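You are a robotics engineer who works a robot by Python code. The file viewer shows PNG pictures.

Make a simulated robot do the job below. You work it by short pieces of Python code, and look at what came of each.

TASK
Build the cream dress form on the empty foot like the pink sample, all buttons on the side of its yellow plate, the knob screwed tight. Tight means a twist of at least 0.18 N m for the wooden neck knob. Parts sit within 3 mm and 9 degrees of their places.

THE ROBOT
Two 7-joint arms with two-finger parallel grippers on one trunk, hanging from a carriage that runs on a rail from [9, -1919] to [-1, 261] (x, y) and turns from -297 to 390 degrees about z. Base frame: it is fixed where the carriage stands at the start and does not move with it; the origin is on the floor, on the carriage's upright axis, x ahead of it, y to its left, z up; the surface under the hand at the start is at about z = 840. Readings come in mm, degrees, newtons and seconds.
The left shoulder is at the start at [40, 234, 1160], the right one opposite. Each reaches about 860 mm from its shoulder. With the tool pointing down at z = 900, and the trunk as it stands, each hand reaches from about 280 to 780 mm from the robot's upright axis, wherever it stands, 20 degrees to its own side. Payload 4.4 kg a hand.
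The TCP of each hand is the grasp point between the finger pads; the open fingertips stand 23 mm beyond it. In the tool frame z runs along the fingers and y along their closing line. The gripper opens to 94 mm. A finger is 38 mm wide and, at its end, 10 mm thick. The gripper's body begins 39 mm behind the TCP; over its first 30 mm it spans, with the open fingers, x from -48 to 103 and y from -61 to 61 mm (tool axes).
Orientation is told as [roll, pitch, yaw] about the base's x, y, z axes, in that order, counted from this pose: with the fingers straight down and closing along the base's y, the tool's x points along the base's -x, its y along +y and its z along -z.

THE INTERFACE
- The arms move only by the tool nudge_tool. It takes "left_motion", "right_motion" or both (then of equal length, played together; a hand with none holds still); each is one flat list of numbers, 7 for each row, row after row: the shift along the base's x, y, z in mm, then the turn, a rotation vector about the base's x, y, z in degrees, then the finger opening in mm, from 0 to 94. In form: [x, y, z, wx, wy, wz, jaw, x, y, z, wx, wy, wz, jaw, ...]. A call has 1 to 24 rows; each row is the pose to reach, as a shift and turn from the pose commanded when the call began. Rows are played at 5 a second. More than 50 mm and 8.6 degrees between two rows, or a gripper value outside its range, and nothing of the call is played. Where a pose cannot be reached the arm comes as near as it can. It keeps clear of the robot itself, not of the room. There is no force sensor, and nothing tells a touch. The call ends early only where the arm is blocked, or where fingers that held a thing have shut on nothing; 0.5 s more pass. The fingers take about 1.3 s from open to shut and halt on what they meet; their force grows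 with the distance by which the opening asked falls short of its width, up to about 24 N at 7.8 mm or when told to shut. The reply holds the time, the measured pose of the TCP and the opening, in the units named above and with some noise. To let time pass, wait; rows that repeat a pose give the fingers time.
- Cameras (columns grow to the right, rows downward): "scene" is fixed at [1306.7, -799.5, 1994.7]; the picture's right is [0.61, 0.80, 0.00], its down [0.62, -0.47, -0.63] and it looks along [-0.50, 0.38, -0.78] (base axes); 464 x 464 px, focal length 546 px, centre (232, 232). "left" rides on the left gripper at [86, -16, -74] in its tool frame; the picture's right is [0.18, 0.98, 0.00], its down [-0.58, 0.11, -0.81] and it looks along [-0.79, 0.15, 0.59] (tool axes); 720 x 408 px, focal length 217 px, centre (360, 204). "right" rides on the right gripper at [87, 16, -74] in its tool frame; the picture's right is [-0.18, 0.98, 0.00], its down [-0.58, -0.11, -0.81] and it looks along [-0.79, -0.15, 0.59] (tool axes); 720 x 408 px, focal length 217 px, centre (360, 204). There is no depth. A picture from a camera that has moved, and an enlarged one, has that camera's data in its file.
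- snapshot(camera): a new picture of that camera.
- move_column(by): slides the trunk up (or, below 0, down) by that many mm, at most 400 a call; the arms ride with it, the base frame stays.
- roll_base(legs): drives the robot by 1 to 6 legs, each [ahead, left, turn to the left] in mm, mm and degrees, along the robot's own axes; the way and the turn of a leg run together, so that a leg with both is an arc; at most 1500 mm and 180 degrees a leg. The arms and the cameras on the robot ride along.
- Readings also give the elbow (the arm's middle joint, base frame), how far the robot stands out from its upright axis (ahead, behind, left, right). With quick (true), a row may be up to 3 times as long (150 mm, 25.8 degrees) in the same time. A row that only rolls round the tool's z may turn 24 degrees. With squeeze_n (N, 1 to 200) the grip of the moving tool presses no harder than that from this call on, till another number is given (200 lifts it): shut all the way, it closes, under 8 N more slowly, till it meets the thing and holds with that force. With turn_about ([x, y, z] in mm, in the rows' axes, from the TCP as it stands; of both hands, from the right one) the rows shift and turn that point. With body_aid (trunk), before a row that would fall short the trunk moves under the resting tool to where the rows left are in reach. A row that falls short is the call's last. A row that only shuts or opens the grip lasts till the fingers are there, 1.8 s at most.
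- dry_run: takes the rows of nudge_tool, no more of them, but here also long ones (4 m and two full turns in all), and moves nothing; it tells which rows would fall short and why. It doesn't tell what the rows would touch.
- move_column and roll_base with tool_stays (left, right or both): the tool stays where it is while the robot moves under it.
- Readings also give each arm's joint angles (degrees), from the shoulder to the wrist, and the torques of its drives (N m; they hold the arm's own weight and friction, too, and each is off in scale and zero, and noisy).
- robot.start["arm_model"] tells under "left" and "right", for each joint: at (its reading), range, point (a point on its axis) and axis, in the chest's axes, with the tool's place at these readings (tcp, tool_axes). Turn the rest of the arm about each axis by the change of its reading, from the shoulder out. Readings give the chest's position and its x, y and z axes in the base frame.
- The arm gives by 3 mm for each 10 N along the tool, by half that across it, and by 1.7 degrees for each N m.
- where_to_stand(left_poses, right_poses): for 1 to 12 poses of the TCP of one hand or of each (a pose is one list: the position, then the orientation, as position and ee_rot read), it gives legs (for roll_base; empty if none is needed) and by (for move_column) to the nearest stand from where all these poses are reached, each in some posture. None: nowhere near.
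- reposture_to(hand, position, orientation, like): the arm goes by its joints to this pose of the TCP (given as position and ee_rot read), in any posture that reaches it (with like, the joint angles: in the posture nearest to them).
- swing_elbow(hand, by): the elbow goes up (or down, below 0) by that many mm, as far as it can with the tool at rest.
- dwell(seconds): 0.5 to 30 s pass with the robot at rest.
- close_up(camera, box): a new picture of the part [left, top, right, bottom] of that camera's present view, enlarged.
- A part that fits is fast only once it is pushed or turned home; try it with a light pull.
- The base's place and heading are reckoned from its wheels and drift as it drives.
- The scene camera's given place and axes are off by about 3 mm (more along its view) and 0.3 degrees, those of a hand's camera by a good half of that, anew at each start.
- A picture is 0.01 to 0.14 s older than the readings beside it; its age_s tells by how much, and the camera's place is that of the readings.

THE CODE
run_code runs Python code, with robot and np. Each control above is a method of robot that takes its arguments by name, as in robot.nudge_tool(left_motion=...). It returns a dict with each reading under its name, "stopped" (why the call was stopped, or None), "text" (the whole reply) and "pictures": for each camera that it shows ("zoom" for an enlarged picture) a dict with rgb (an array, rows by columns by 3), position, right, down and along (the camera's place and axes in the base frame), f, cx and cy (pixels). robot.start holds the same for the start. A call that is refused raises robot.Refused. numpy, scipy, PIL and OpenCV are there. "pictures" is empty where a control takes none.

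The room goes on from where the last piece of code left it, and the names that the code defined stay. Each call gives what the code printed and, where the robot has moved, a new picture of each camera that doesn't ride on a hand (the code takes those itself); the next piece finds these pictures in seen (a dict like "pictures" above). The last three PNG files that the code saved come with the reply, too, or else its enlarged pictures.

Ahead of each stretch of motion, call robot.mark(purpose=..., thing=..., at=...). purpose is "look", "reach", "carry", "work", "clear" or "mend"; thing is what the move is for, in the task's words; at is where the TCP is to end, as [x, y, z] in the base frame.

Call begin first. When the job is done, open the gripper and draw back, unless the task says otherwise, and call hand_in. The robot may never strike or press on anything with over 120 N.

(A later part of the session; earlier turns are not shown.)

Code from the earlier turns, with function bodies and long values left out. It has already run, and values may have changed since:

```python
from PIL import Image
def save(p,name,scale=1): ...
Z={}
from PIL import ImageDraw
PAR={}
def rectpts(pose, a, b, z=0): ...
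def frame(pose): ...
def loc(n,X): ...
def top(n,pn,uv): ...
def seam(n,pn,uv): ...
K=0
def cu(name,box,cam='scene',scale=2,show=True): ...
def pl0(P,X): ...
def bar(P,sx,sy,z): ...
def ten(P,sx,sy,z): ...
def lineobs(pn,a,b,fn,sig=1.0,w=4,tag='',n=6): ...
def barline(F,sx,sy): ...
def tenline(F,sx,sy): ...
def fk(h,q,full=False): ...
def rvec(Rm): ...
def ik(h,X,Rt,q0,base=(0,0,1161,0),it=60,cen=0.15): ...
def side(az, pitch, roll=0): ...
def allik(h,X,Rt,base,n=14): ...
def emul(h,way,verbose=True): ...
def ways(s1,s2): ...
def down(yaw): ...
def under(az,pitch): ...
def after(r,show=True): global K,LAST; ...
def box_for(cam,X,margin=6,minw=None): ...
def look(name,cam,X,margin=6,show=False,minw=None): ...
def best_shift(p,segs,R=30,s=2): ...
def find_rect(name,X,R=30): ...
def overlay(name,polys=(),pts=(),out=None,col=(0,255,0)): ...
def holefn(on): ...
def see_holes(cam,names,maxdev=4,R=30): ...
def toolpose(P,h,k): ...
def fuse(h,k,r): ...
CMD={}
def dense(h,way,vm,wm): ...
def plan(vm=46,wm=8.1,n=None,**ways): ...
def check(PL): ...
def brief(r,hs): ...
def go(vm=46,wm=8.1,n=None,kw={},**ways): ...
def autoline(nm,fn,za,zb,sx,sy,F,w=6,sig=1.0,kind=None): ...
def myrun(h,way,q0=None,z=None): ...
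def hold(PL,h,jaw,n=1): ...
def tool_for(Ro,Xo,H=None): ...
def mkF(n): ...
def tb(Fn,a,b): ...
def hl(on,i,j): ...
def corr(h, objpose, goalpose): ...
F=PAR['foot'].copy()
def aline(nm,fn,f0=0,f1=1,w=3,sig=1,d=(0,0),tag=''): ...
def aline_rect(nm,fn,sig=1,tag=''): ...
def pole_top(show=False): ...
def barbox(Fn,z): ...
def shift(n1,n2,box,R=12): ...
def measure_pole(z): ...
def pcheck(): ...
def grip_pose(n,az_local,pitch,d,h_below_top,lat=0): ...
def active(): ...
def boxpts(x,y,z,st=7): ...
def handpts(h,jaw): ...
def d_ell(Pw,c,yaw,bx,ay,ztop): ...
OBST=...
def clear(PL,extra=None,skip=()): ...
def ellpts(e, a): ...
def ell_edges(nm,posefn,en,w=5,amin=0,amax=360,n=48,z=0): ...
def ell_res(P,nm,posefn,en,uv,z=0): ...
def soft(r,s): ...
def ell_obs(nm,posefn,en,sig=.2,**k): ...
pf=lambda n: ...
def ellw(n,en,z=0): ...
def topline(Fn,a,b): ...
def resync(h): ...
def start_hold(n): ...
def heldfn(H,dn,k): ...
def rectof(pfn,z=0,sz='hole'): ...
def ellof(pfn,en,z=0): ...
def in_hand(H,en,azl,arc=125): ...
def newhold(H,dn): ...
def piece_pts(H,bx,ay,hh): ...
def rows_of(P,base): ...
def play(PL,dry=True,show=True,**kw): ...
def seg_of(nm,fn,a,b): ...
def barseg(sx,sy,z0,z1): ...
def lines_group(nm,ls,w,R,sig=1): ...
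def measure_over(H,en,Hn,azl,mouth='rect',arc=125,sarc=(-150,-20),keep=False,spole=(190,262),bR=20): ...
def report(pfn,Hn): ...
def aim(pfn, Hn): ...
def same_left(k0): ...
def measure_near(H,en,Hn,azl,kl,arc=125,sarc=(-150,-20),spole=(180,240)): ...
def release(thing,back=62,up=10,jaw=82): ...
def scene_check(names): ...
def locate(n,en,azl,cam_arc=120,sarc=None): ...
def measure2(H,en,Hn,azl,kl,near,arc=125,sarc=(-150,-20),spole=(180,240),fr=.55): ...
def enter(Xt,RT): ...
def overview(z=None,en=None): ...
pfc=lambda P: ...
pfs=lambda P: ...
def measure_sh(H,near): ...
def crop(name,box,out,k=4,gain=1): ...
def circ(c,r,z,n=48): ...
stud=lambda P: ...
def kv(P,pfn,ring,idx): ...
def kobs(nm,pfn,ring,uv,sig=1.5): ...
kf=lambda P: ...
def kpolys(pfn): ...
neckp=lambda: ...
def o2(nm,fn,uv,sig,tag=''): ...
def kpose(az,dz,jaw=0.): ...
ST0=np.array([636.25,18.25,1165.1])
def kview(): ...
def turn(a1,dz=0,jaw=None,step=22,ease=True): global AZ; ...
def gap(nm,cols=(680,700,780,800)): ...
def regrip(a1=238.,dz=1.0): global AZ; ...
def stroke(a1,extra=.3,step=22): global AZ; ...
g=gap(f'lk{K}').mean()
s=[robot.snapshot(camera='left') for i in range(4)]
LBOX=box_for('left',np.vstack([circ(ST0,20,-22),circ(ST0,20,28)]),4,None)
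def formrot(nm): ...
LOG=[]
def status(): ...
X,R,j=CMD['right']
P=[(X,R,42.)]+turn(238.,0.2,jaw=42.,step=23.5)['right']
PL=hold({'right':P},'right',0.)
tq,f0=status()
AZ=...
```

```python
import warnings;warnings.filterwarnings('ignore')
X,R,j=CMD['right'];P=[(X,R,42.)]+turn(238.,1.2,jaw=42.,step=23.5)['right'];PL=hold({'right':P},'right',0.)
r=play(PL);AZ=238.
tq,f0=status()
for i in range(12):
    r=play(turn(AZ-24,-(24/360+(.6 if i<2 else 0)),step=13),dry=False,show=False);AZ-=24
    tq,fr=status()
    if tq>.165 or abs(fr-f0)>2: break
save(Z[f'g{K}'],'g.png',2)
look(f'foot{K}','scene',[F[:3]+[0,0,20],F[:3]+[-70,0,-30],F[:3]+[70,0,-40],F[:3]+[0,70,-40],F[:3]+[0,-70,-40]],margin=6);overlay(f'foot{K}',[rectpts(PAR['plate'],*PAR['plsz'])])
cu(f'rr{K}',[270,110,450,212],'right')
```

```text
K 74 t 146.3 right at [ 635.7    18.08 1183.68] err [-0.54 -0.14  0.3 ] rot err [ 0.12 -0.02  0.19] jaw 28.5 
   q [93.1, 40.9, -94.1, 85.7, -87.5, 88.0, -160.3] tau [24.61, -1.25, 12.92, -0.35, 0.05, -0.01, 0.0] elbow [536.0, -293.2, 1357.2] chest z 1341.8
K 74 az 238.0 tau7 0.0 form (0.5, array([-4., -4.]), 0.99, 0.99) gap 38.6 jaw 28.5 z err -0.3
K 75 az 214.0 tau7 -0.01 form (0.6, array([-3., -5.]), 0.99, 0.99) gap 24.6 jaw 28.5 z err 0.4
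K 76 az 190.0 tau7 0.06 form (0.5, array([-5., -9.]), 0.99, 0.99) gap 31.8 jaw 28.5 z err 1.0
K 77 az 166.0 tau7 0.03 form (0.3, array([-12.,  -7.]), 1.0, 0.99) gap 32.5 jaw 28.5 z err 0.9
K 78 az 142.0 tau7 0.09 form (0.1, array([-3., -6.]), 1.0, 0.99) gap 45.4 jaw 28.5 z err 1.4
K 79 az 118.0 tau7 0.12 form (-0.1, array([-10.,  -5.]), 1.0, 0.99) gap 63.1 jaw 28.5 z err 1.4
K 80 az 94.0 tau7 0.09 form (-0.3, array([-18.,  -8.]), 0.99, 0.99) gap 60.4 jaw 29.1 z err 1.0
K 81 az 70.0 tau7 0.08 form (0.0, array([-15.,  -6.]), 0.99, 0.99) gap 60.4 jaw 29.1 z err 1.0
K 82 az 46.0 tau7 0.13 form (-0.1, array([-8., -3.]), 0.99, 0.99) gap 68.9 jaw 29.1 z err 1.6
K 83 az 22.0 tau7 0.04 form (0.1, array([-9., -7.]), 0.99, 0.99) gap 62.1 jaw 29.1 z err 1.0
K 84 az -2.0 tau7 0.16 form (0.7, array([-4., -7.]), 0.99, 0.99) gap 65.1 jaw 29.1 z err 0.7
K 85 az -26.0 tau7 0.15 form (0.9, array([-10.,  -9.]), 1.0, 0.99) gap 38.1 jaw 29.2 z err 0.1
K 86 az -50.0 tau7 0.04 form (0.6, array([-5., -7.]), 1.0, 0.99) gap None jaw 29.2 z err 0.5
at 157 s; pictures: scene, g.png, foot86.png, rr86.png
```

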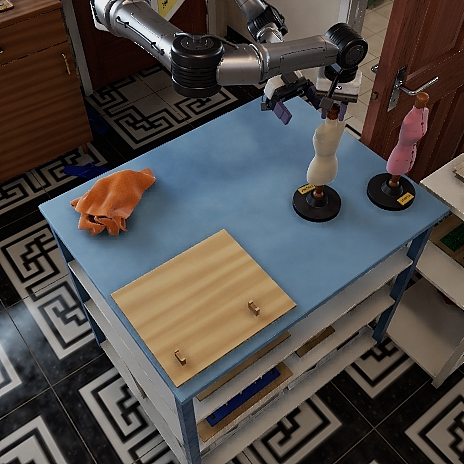

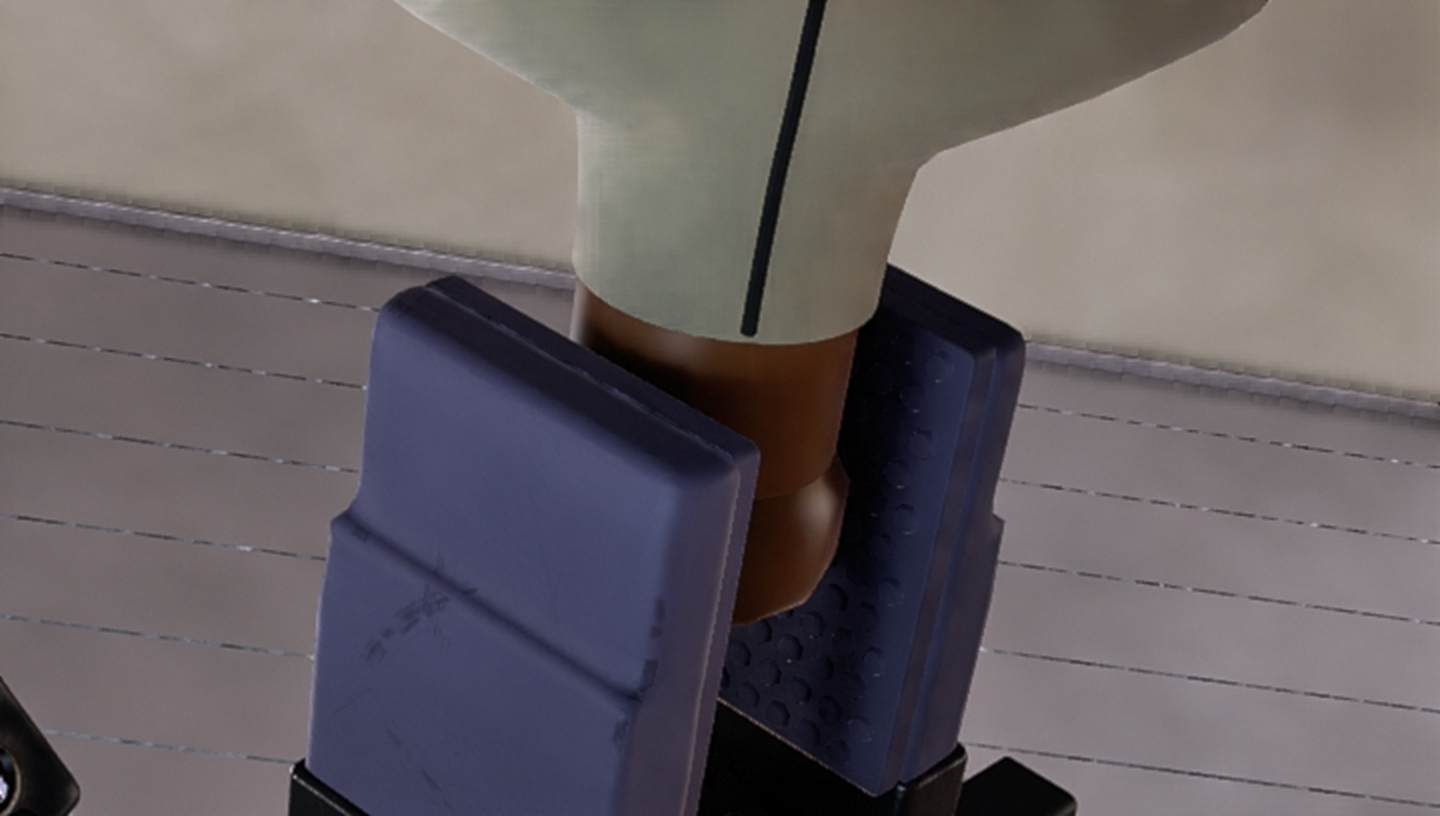

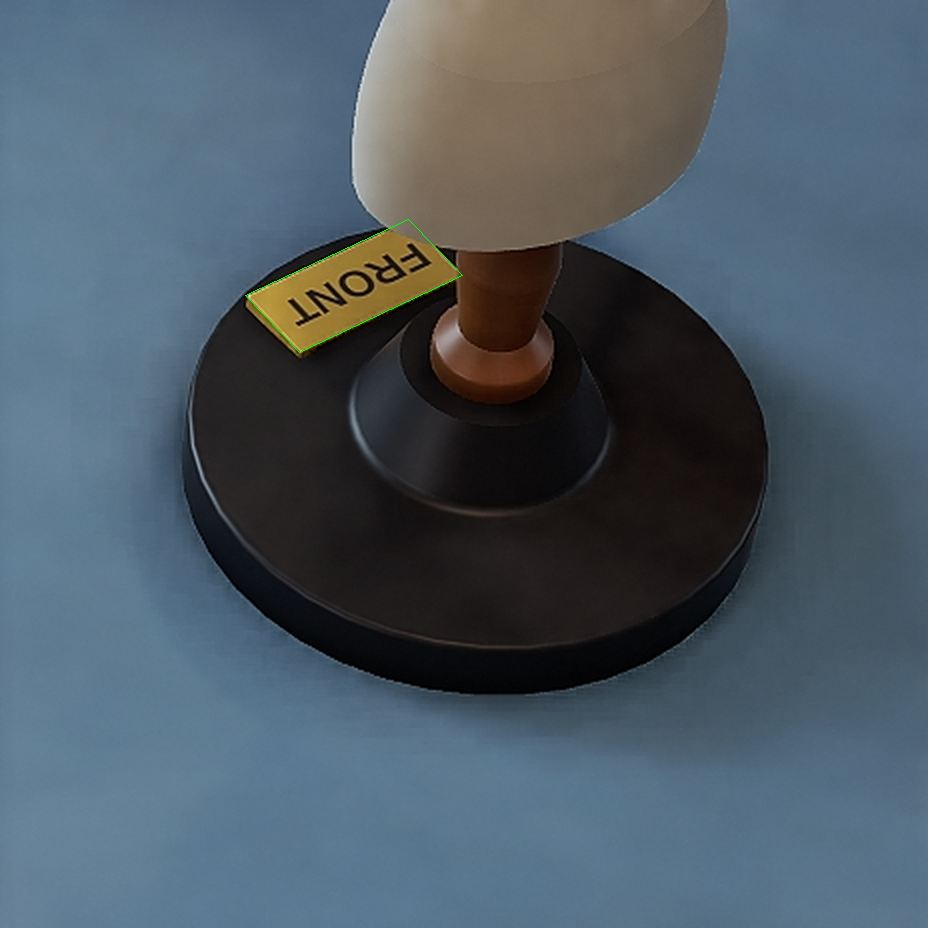

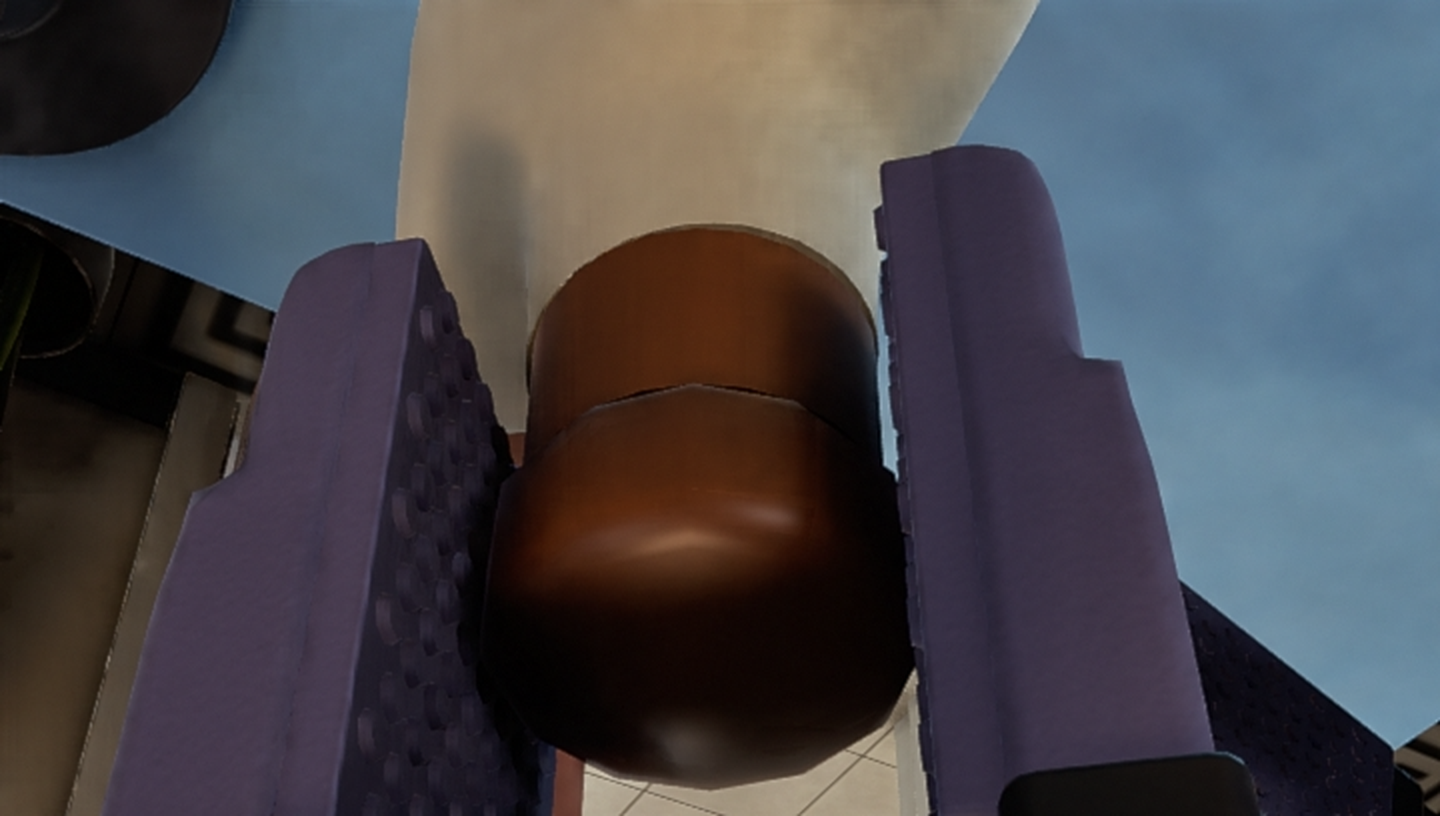

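```python
def strip(names,box,out,cols=4,gain=1.8,sc=2):
    ims=[]
    for n in names:
        a=np.asarray(Z[n]['rgb']).astype(float)[box[1]//2:box[3]//2,box[0]//2:box[2]//2];a=255*(a/255)**(1/gain)
        im=Image.fromarray(a.clip(0,255).astype(np.uint8));im=im.resize((int(im.width*sc),int(im.height*sc)),Image.LANCZOS);ImageDraw.Draw(im).text((4,4),n,fill=(255,255,0));ims.append(im)
    w,h=ims[0].size;M=Image.new('RGB',(w*cols,h*int(np.ceil(len(ims)/cols))))
    for i,im in enumerate(ims):M.paste(im,(w*(i%cols),h*(i//cols)))
    M.save(out)
strip([f'g{k}' for k in range(75,87)],(500,270,900,660),'st.png')
```

```text
at 157 s; pictures: st.png
```

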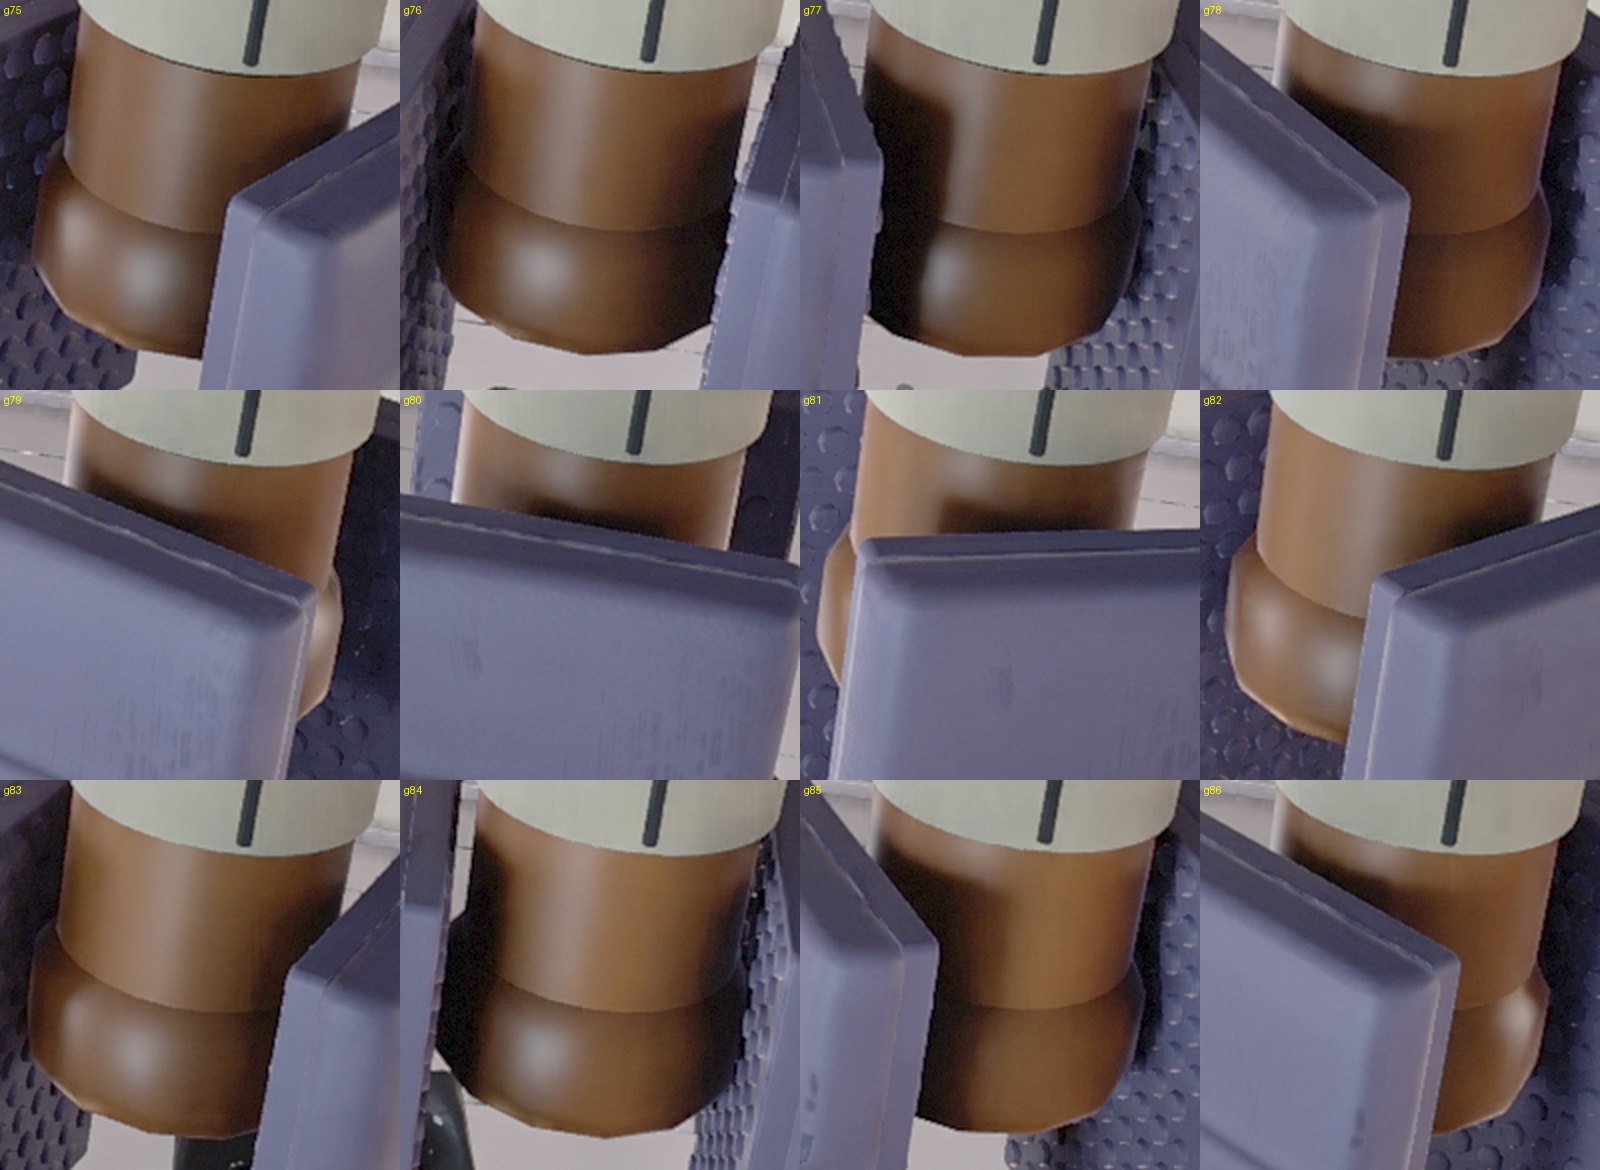

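```python
strip([f'g{k}' for k in (76,77,83,84)],(520,300,880,660),'st1.png',cols=2,gain=1.6,sc=4)
strip([f'g{k}' for k in (82,85,86,78)],(520,300,880,660),'st2.png',cols=2,gain=1.6,sc=4)
cu('rz',[300,130,420,215],'right',show=False);strip(['rz'],(0,0,1440,1100),'st3.png',cols=1,gain=1.9,sc=2)
```

```text
at 157 s; pictures: st1.png, st2.png, st3.png
```

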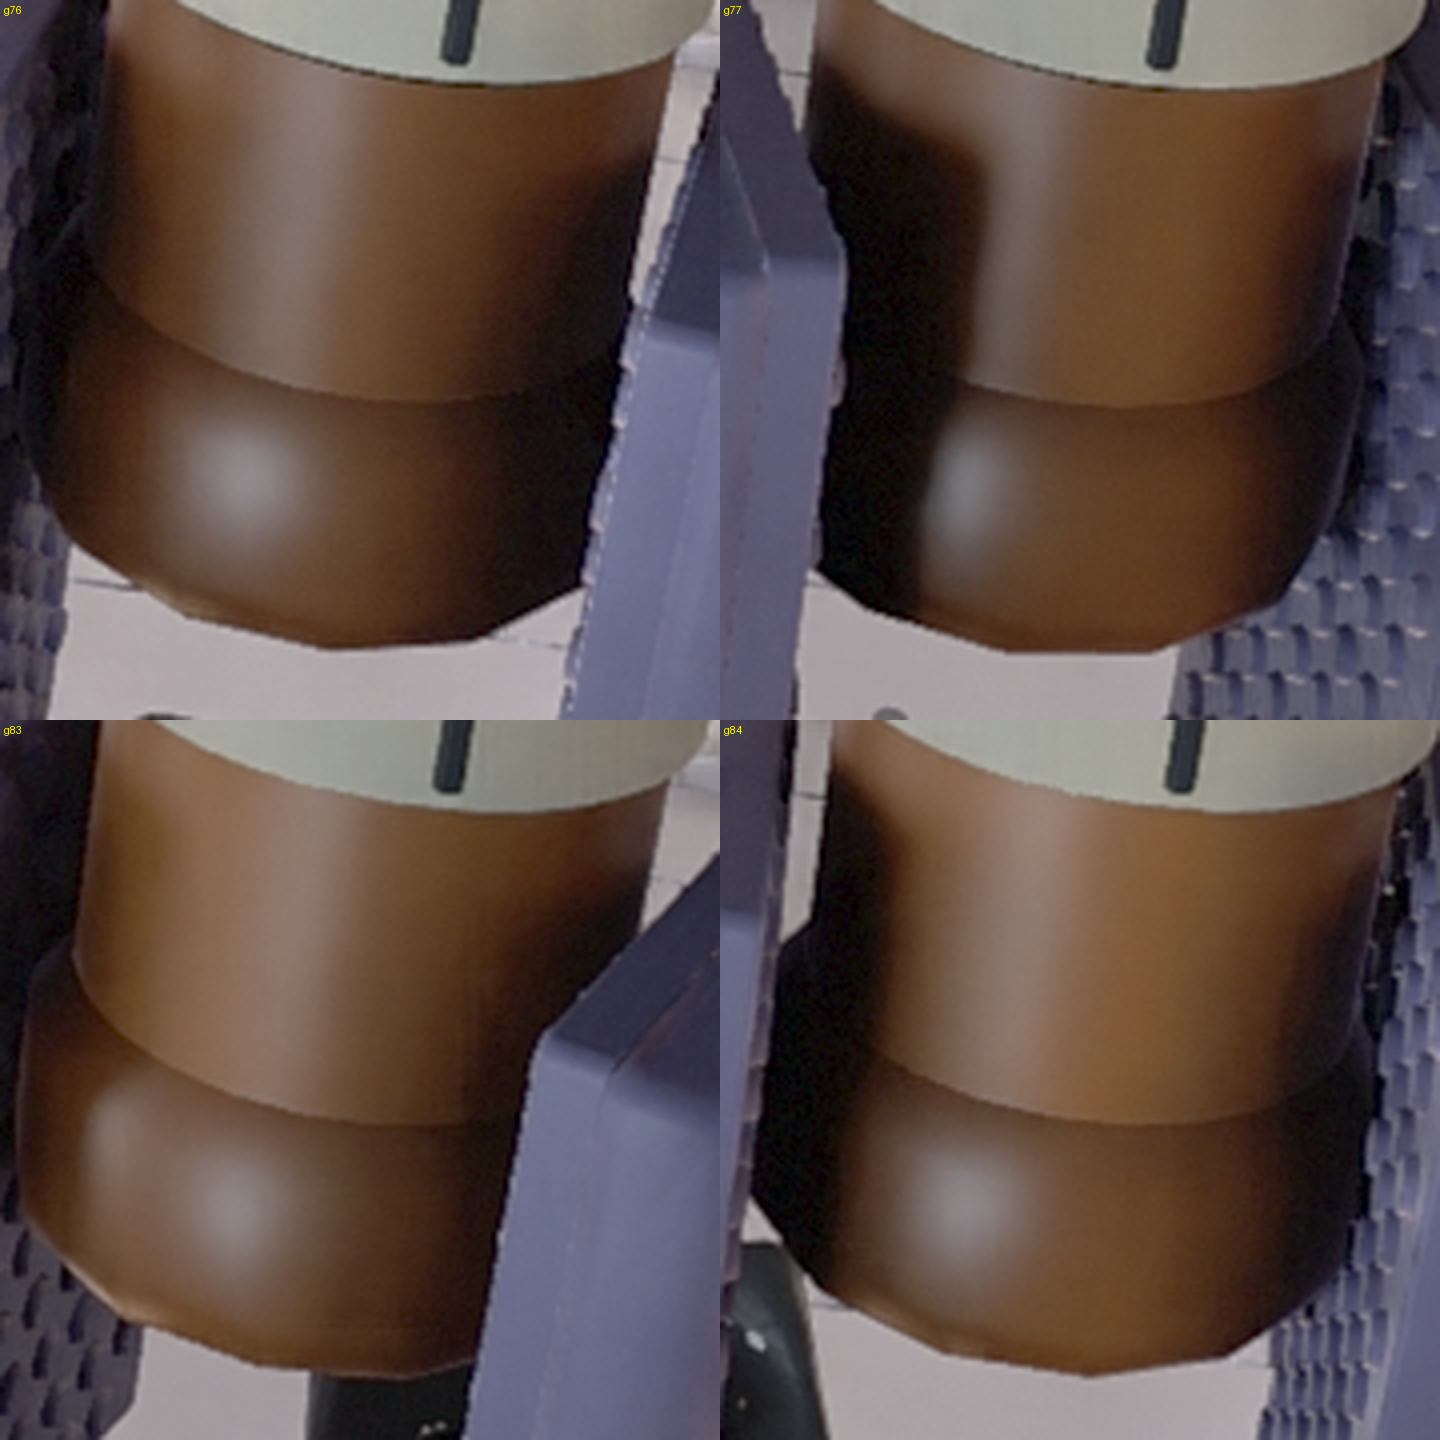

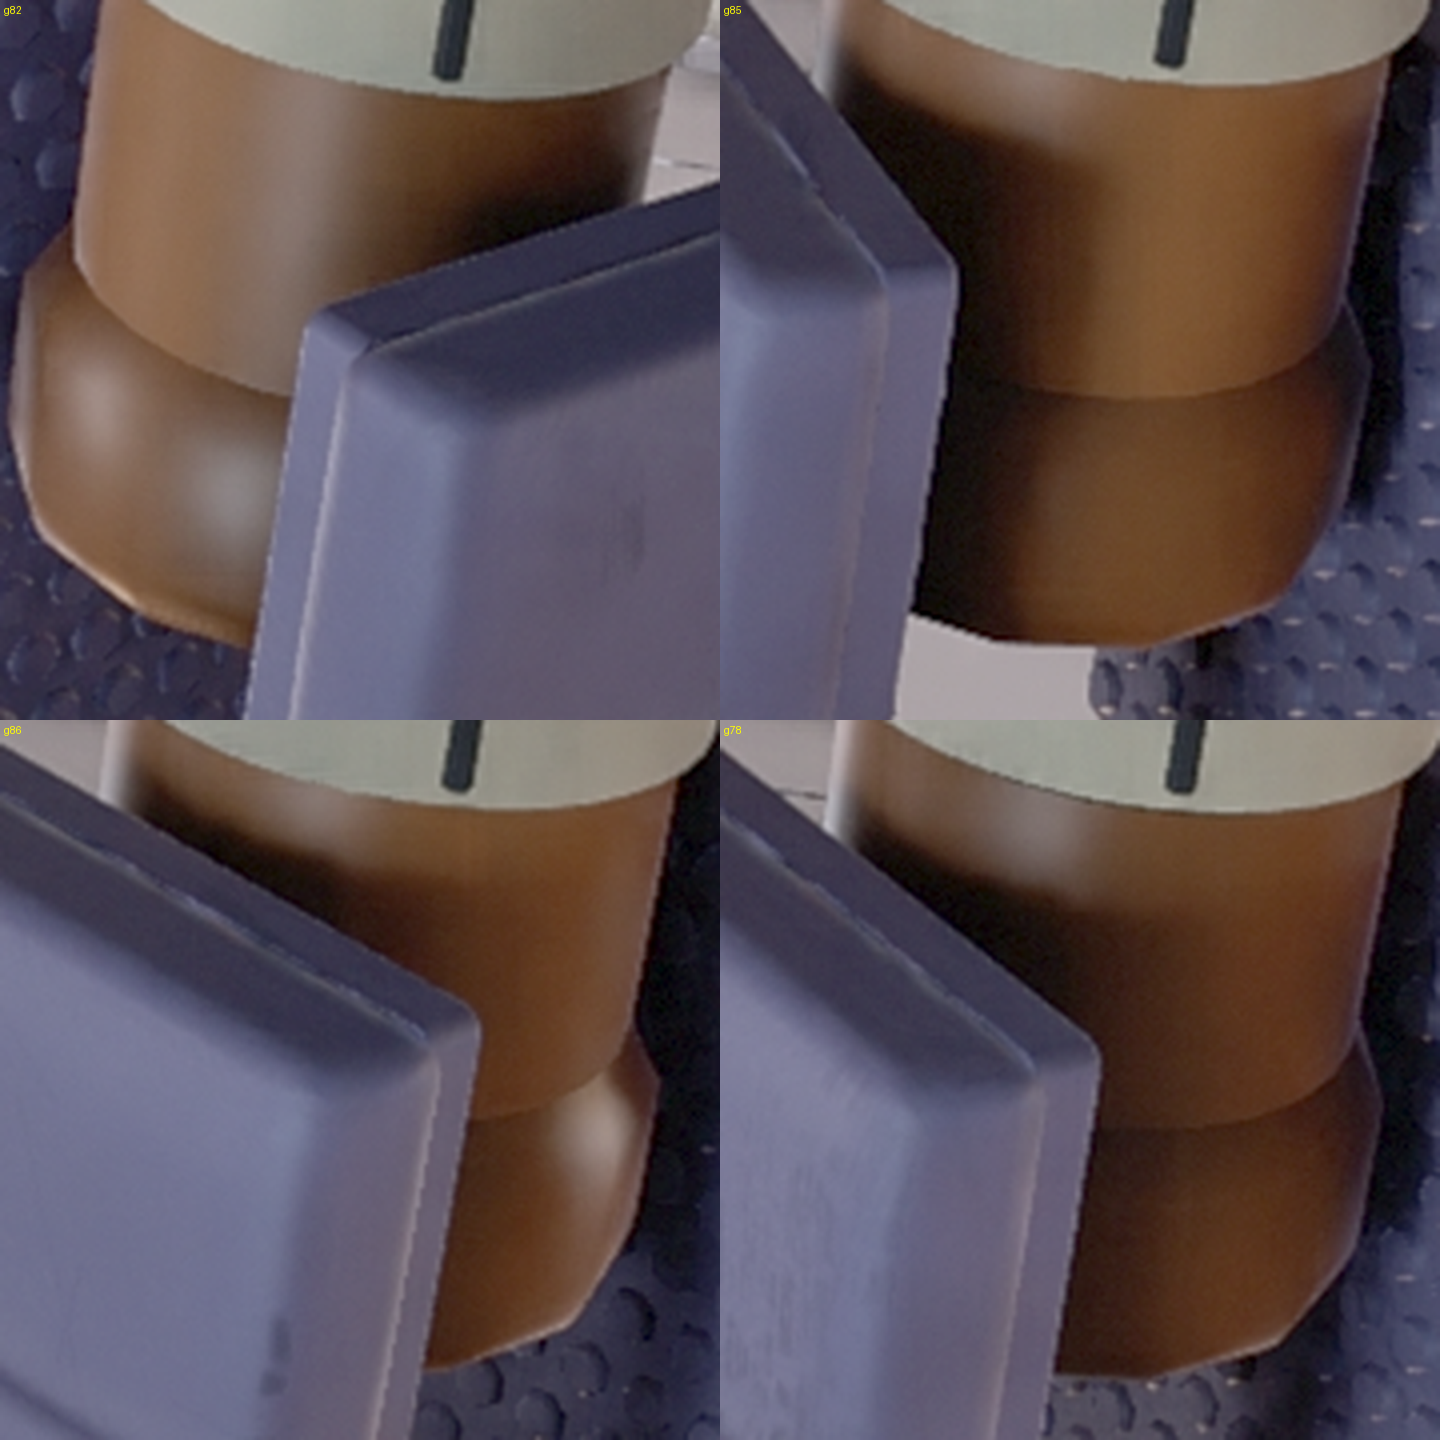

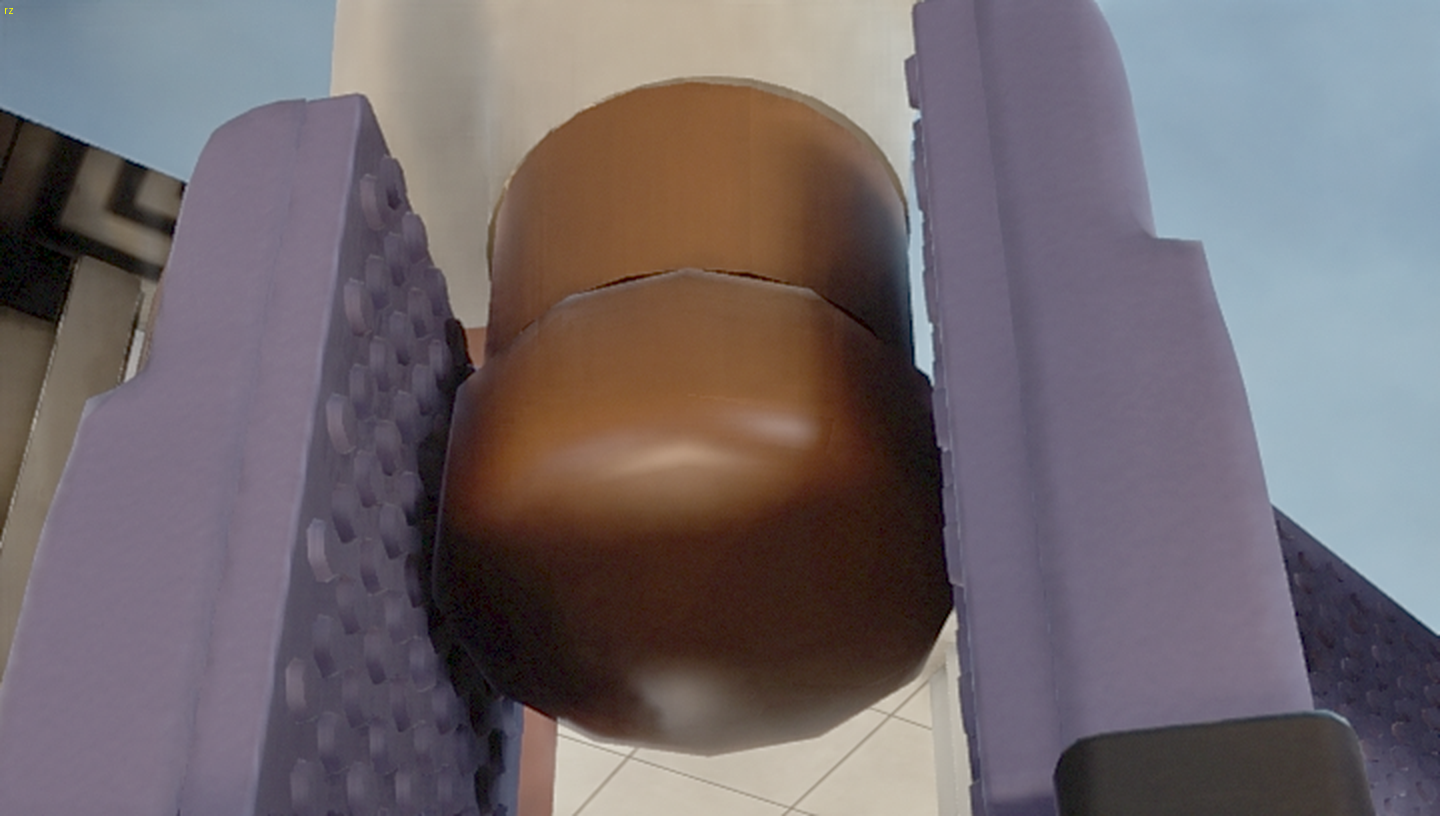

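```python
FB=box_for('scene',np.array([F[:3]+[0,0,20],F[:3]+[-70,0,-30],F[:3]+[70,0,-40],F[:3]+[0,70,-40],F[:3]+[0,-70,-40]]),6,None)
def full_status():
    status();cu(f'foot{K}',FB,'scene',show=False);print('plate shift',shift('foot86',f'foot{K}',(240,250,400,360),R=40))
    cu(f'rz{K}',[300,130,420,215],'right',show=False)
    Rt,t=toolpose(PAR,'right',K);print('yaw lag',rvec(Rt@CMD['right'][1].T).round(2),'j7',LAST['right_joint angles'][6])
Z['rz86']=Z['rz']
X,R,j=CMD['right']
r=play({'right':[(X,R,0.),(X,side(AZ-2,90),0.),(X,side(AZ-5,90),0.),(X,side(AZ-8,90),0.)]},squeeze_n=200);AZ-=8
full_status()
strip(['g86',f'g{K}'],(520,300,880,660),'st1.png',cols=2,gain=1.6,sc=4)
strip(['rz86',f'rz{K}'],(380,40,1020,800),'st3.png',cols=2,gain=1.9,sc=2)
```

```text
K 87 t 157.8 right at [ 635.63   17.08 1181.4 ] err [-0.61 -1.14  0.02] rot err [ 0.17 -0.28  0.21] jaw 28.8 
   q [97.4, 40.6, -101.2, 86.0, -84.2, 83.8, 135.6] tau [22.56, -1.77, 12.27, -0.44, -0.04, 0.2, 0.32] elbow [533.5, -293.5, 1372.8] chest z 1341.5
K 87 az -58.0 tau7 0.32 form (1.1, array([-12.,  -5.]), 1.0, 0.99) gap nan jaw 28.8 z err 0.4
plate shift (array([0., 0.]), 1.0)
yaw lag [ 0.17 -0.28  0.21] j7 135.6
at 158 s; pictures: scene, st1.png, st3.png
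```

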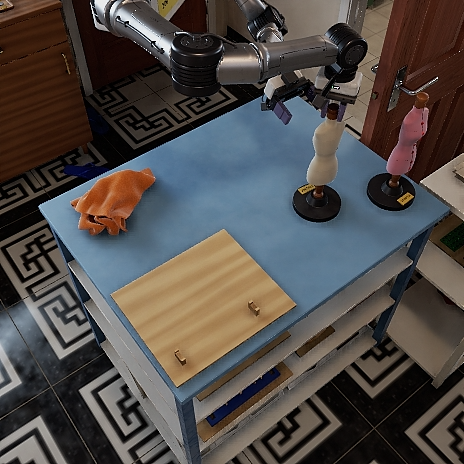

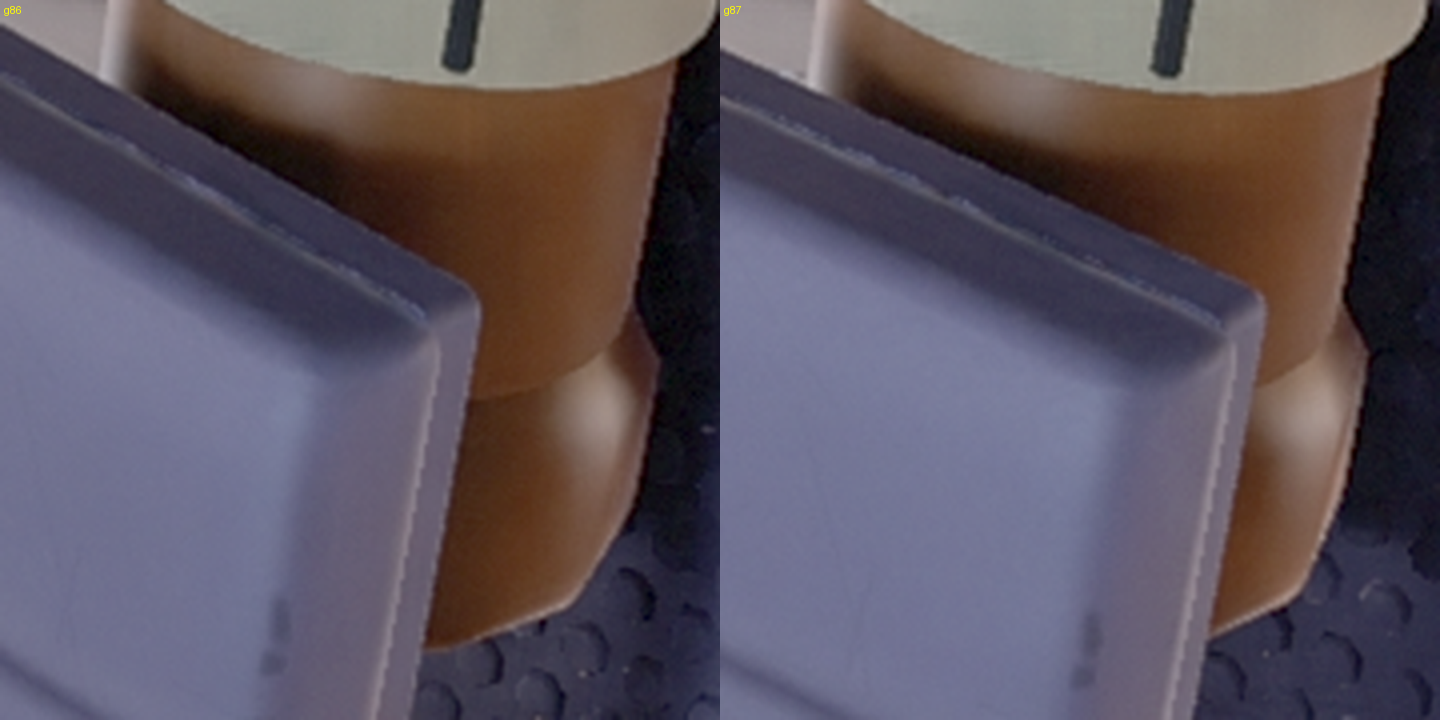

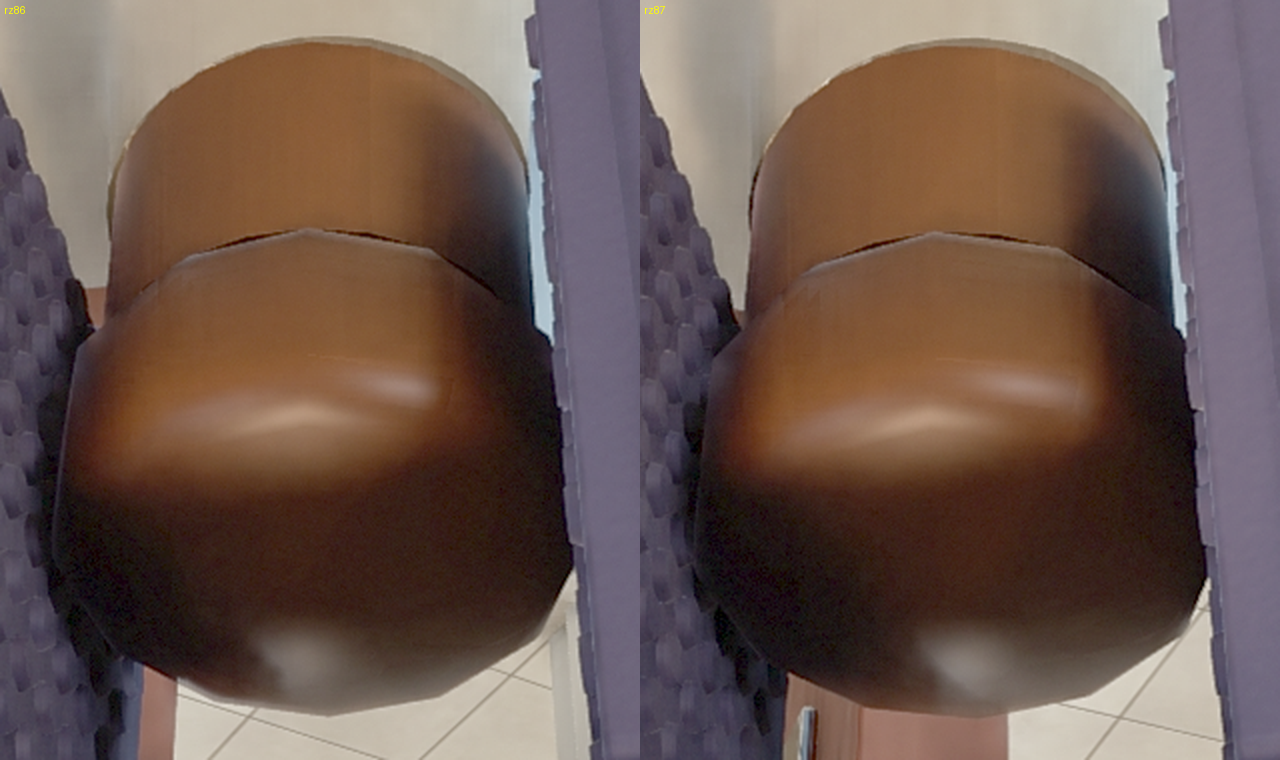

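```python
T=[]
for i in range(4):
    d=robot.dwell(seconds=.5);T.append(d['right_joint torques'][6]);print(d['time'],d['right_joint torques'],d['right_grip_width'],d['right_joint angles'][6])
print(np.mean(T))
cu('rzb',[300,130,420,215],'right',show=False);cu('gb',LBOX,'left',show=False)
strip([f'rz{K}','rzb'],(380,40,1020,800),'st3.png',cols=2,gain=1.9,sc=2)
strip([f'g{K}','gb'],(520,300,880,660),'st1.png',cols=2,gain=1.6,sc=4)
```

```text
158.3 [22.79, -1.26, 11.38, -0.14, 0.09, 0.18, 0.12] 28.8 135.6
158.8 [22.72, -1.8, 11.39, -0.06, 0.11, 0.05, 0.25] 28.8 135.6
159.3 [22.97, -2.05, 11.56, -0.42, 0.11, 0.16, 0.19] 28.8 135.6
159.8 [23.23, -1.54, 11.63, -0.52, 0.12, 0.17, 0.17] 28.8 135.7
0.18250000000000002
at 160 s; pictures: scene, st3.png, st1.png
```

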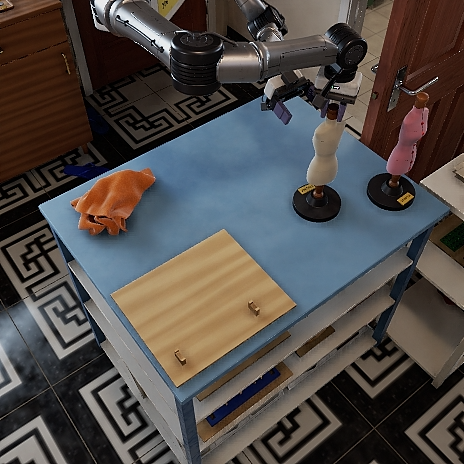

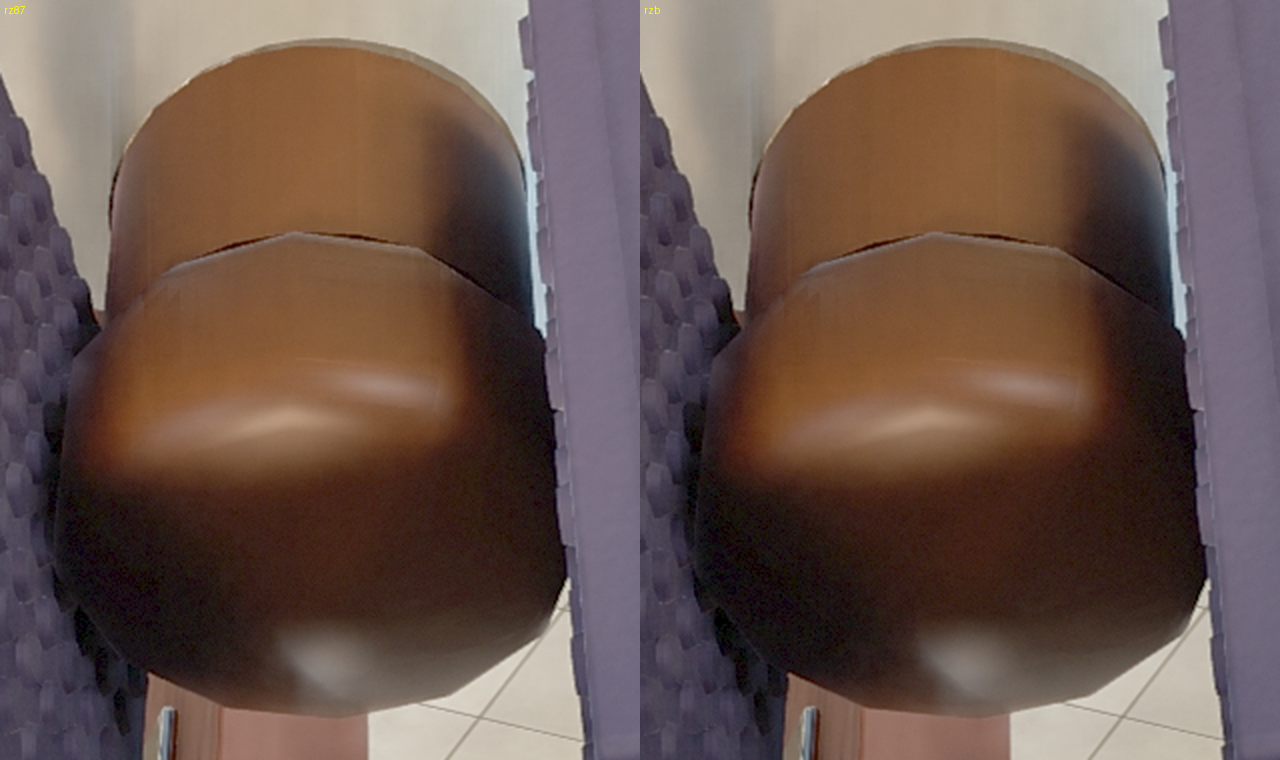

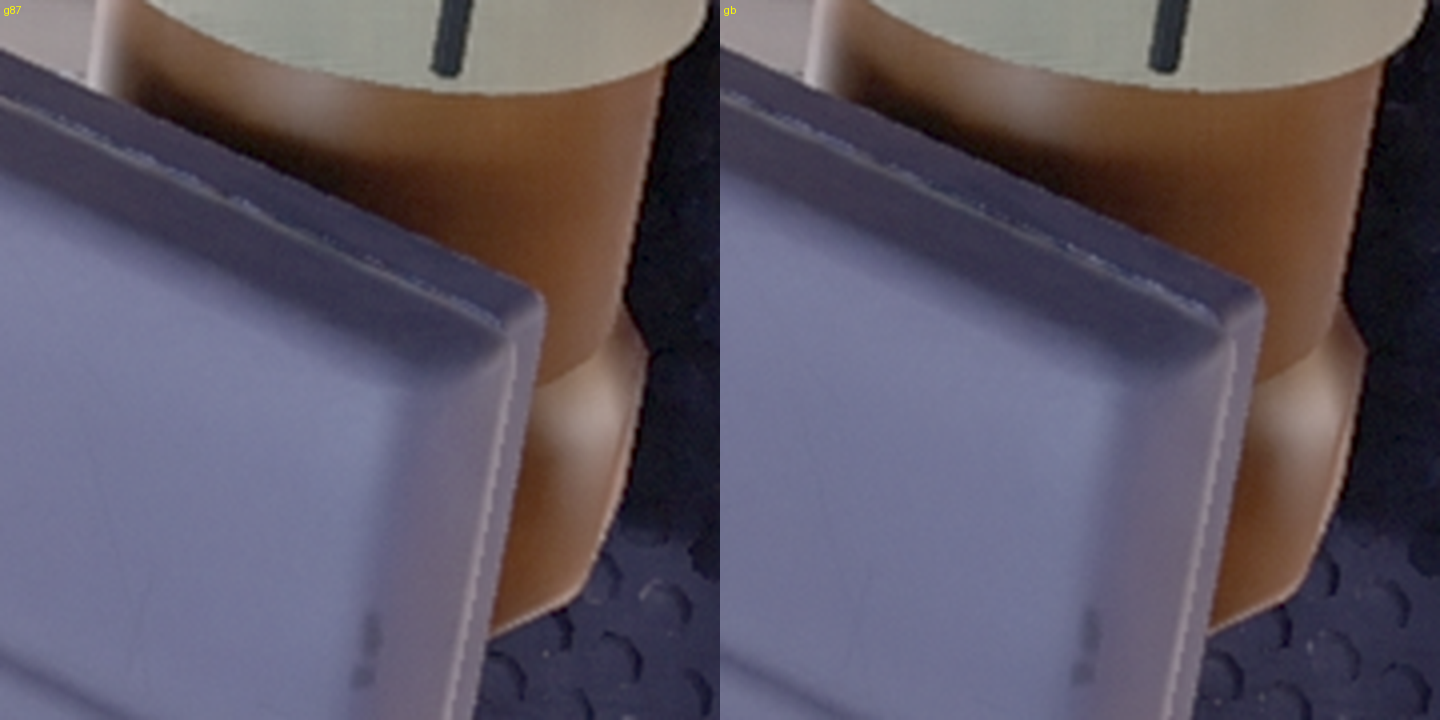

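```python
X,R,j=CMD['right']
r=play({'right':[(X,side(AZ-a,90),0.) for a in (3,7,10)]});AZ-=10
full_status()
T=[LAST['right_joint torques'][6]]
for i in range(3):
    d=robot.dwell(seconds=.5);T.append(d['right_joint torques'][6])
print(T,np.mean(T))
strip(['g87',f'g{K}'],(520,300,880,660),'st1.png',cols=2,gain=1.6,sc=4)
strip(['rz87',f'rz{K}'],(380,40,1020,800),'st3.png',cols=2,gain=1.9,sc=2)
```

```text
K 88 t 160.7 right at [ 635.59   18.13 1181.34] err [-0.65 -0.09 -0.03] rot err [ 0.17 -0.34  0.95] jaw 28.5 
   q [97.5, 40.5, -101.4, 86.1, -84.2, 83.7, 145.0] tau [24.15, -1.82, 11.03, -0.22, -0.01, 0.04, 0.29] elbow [533.5, -293.5, 1372.8] chest z 1340.4
K 88 az -68.0 tau7 0.29 form (1.4, array([-12.,  -6.]), 1.0, 0.99) gap 43.5 jaw 28.5 z err 0.1
plate shift (array([ 0.03, -0.02]), 1.0)
yaw lag [ 0.17 -0.34  0.95] j7 145.0
[0.29, 0.35, 0.31, 0.28] 0.3075
at 162 s; pictures: scene, st1.png, st3.png
```

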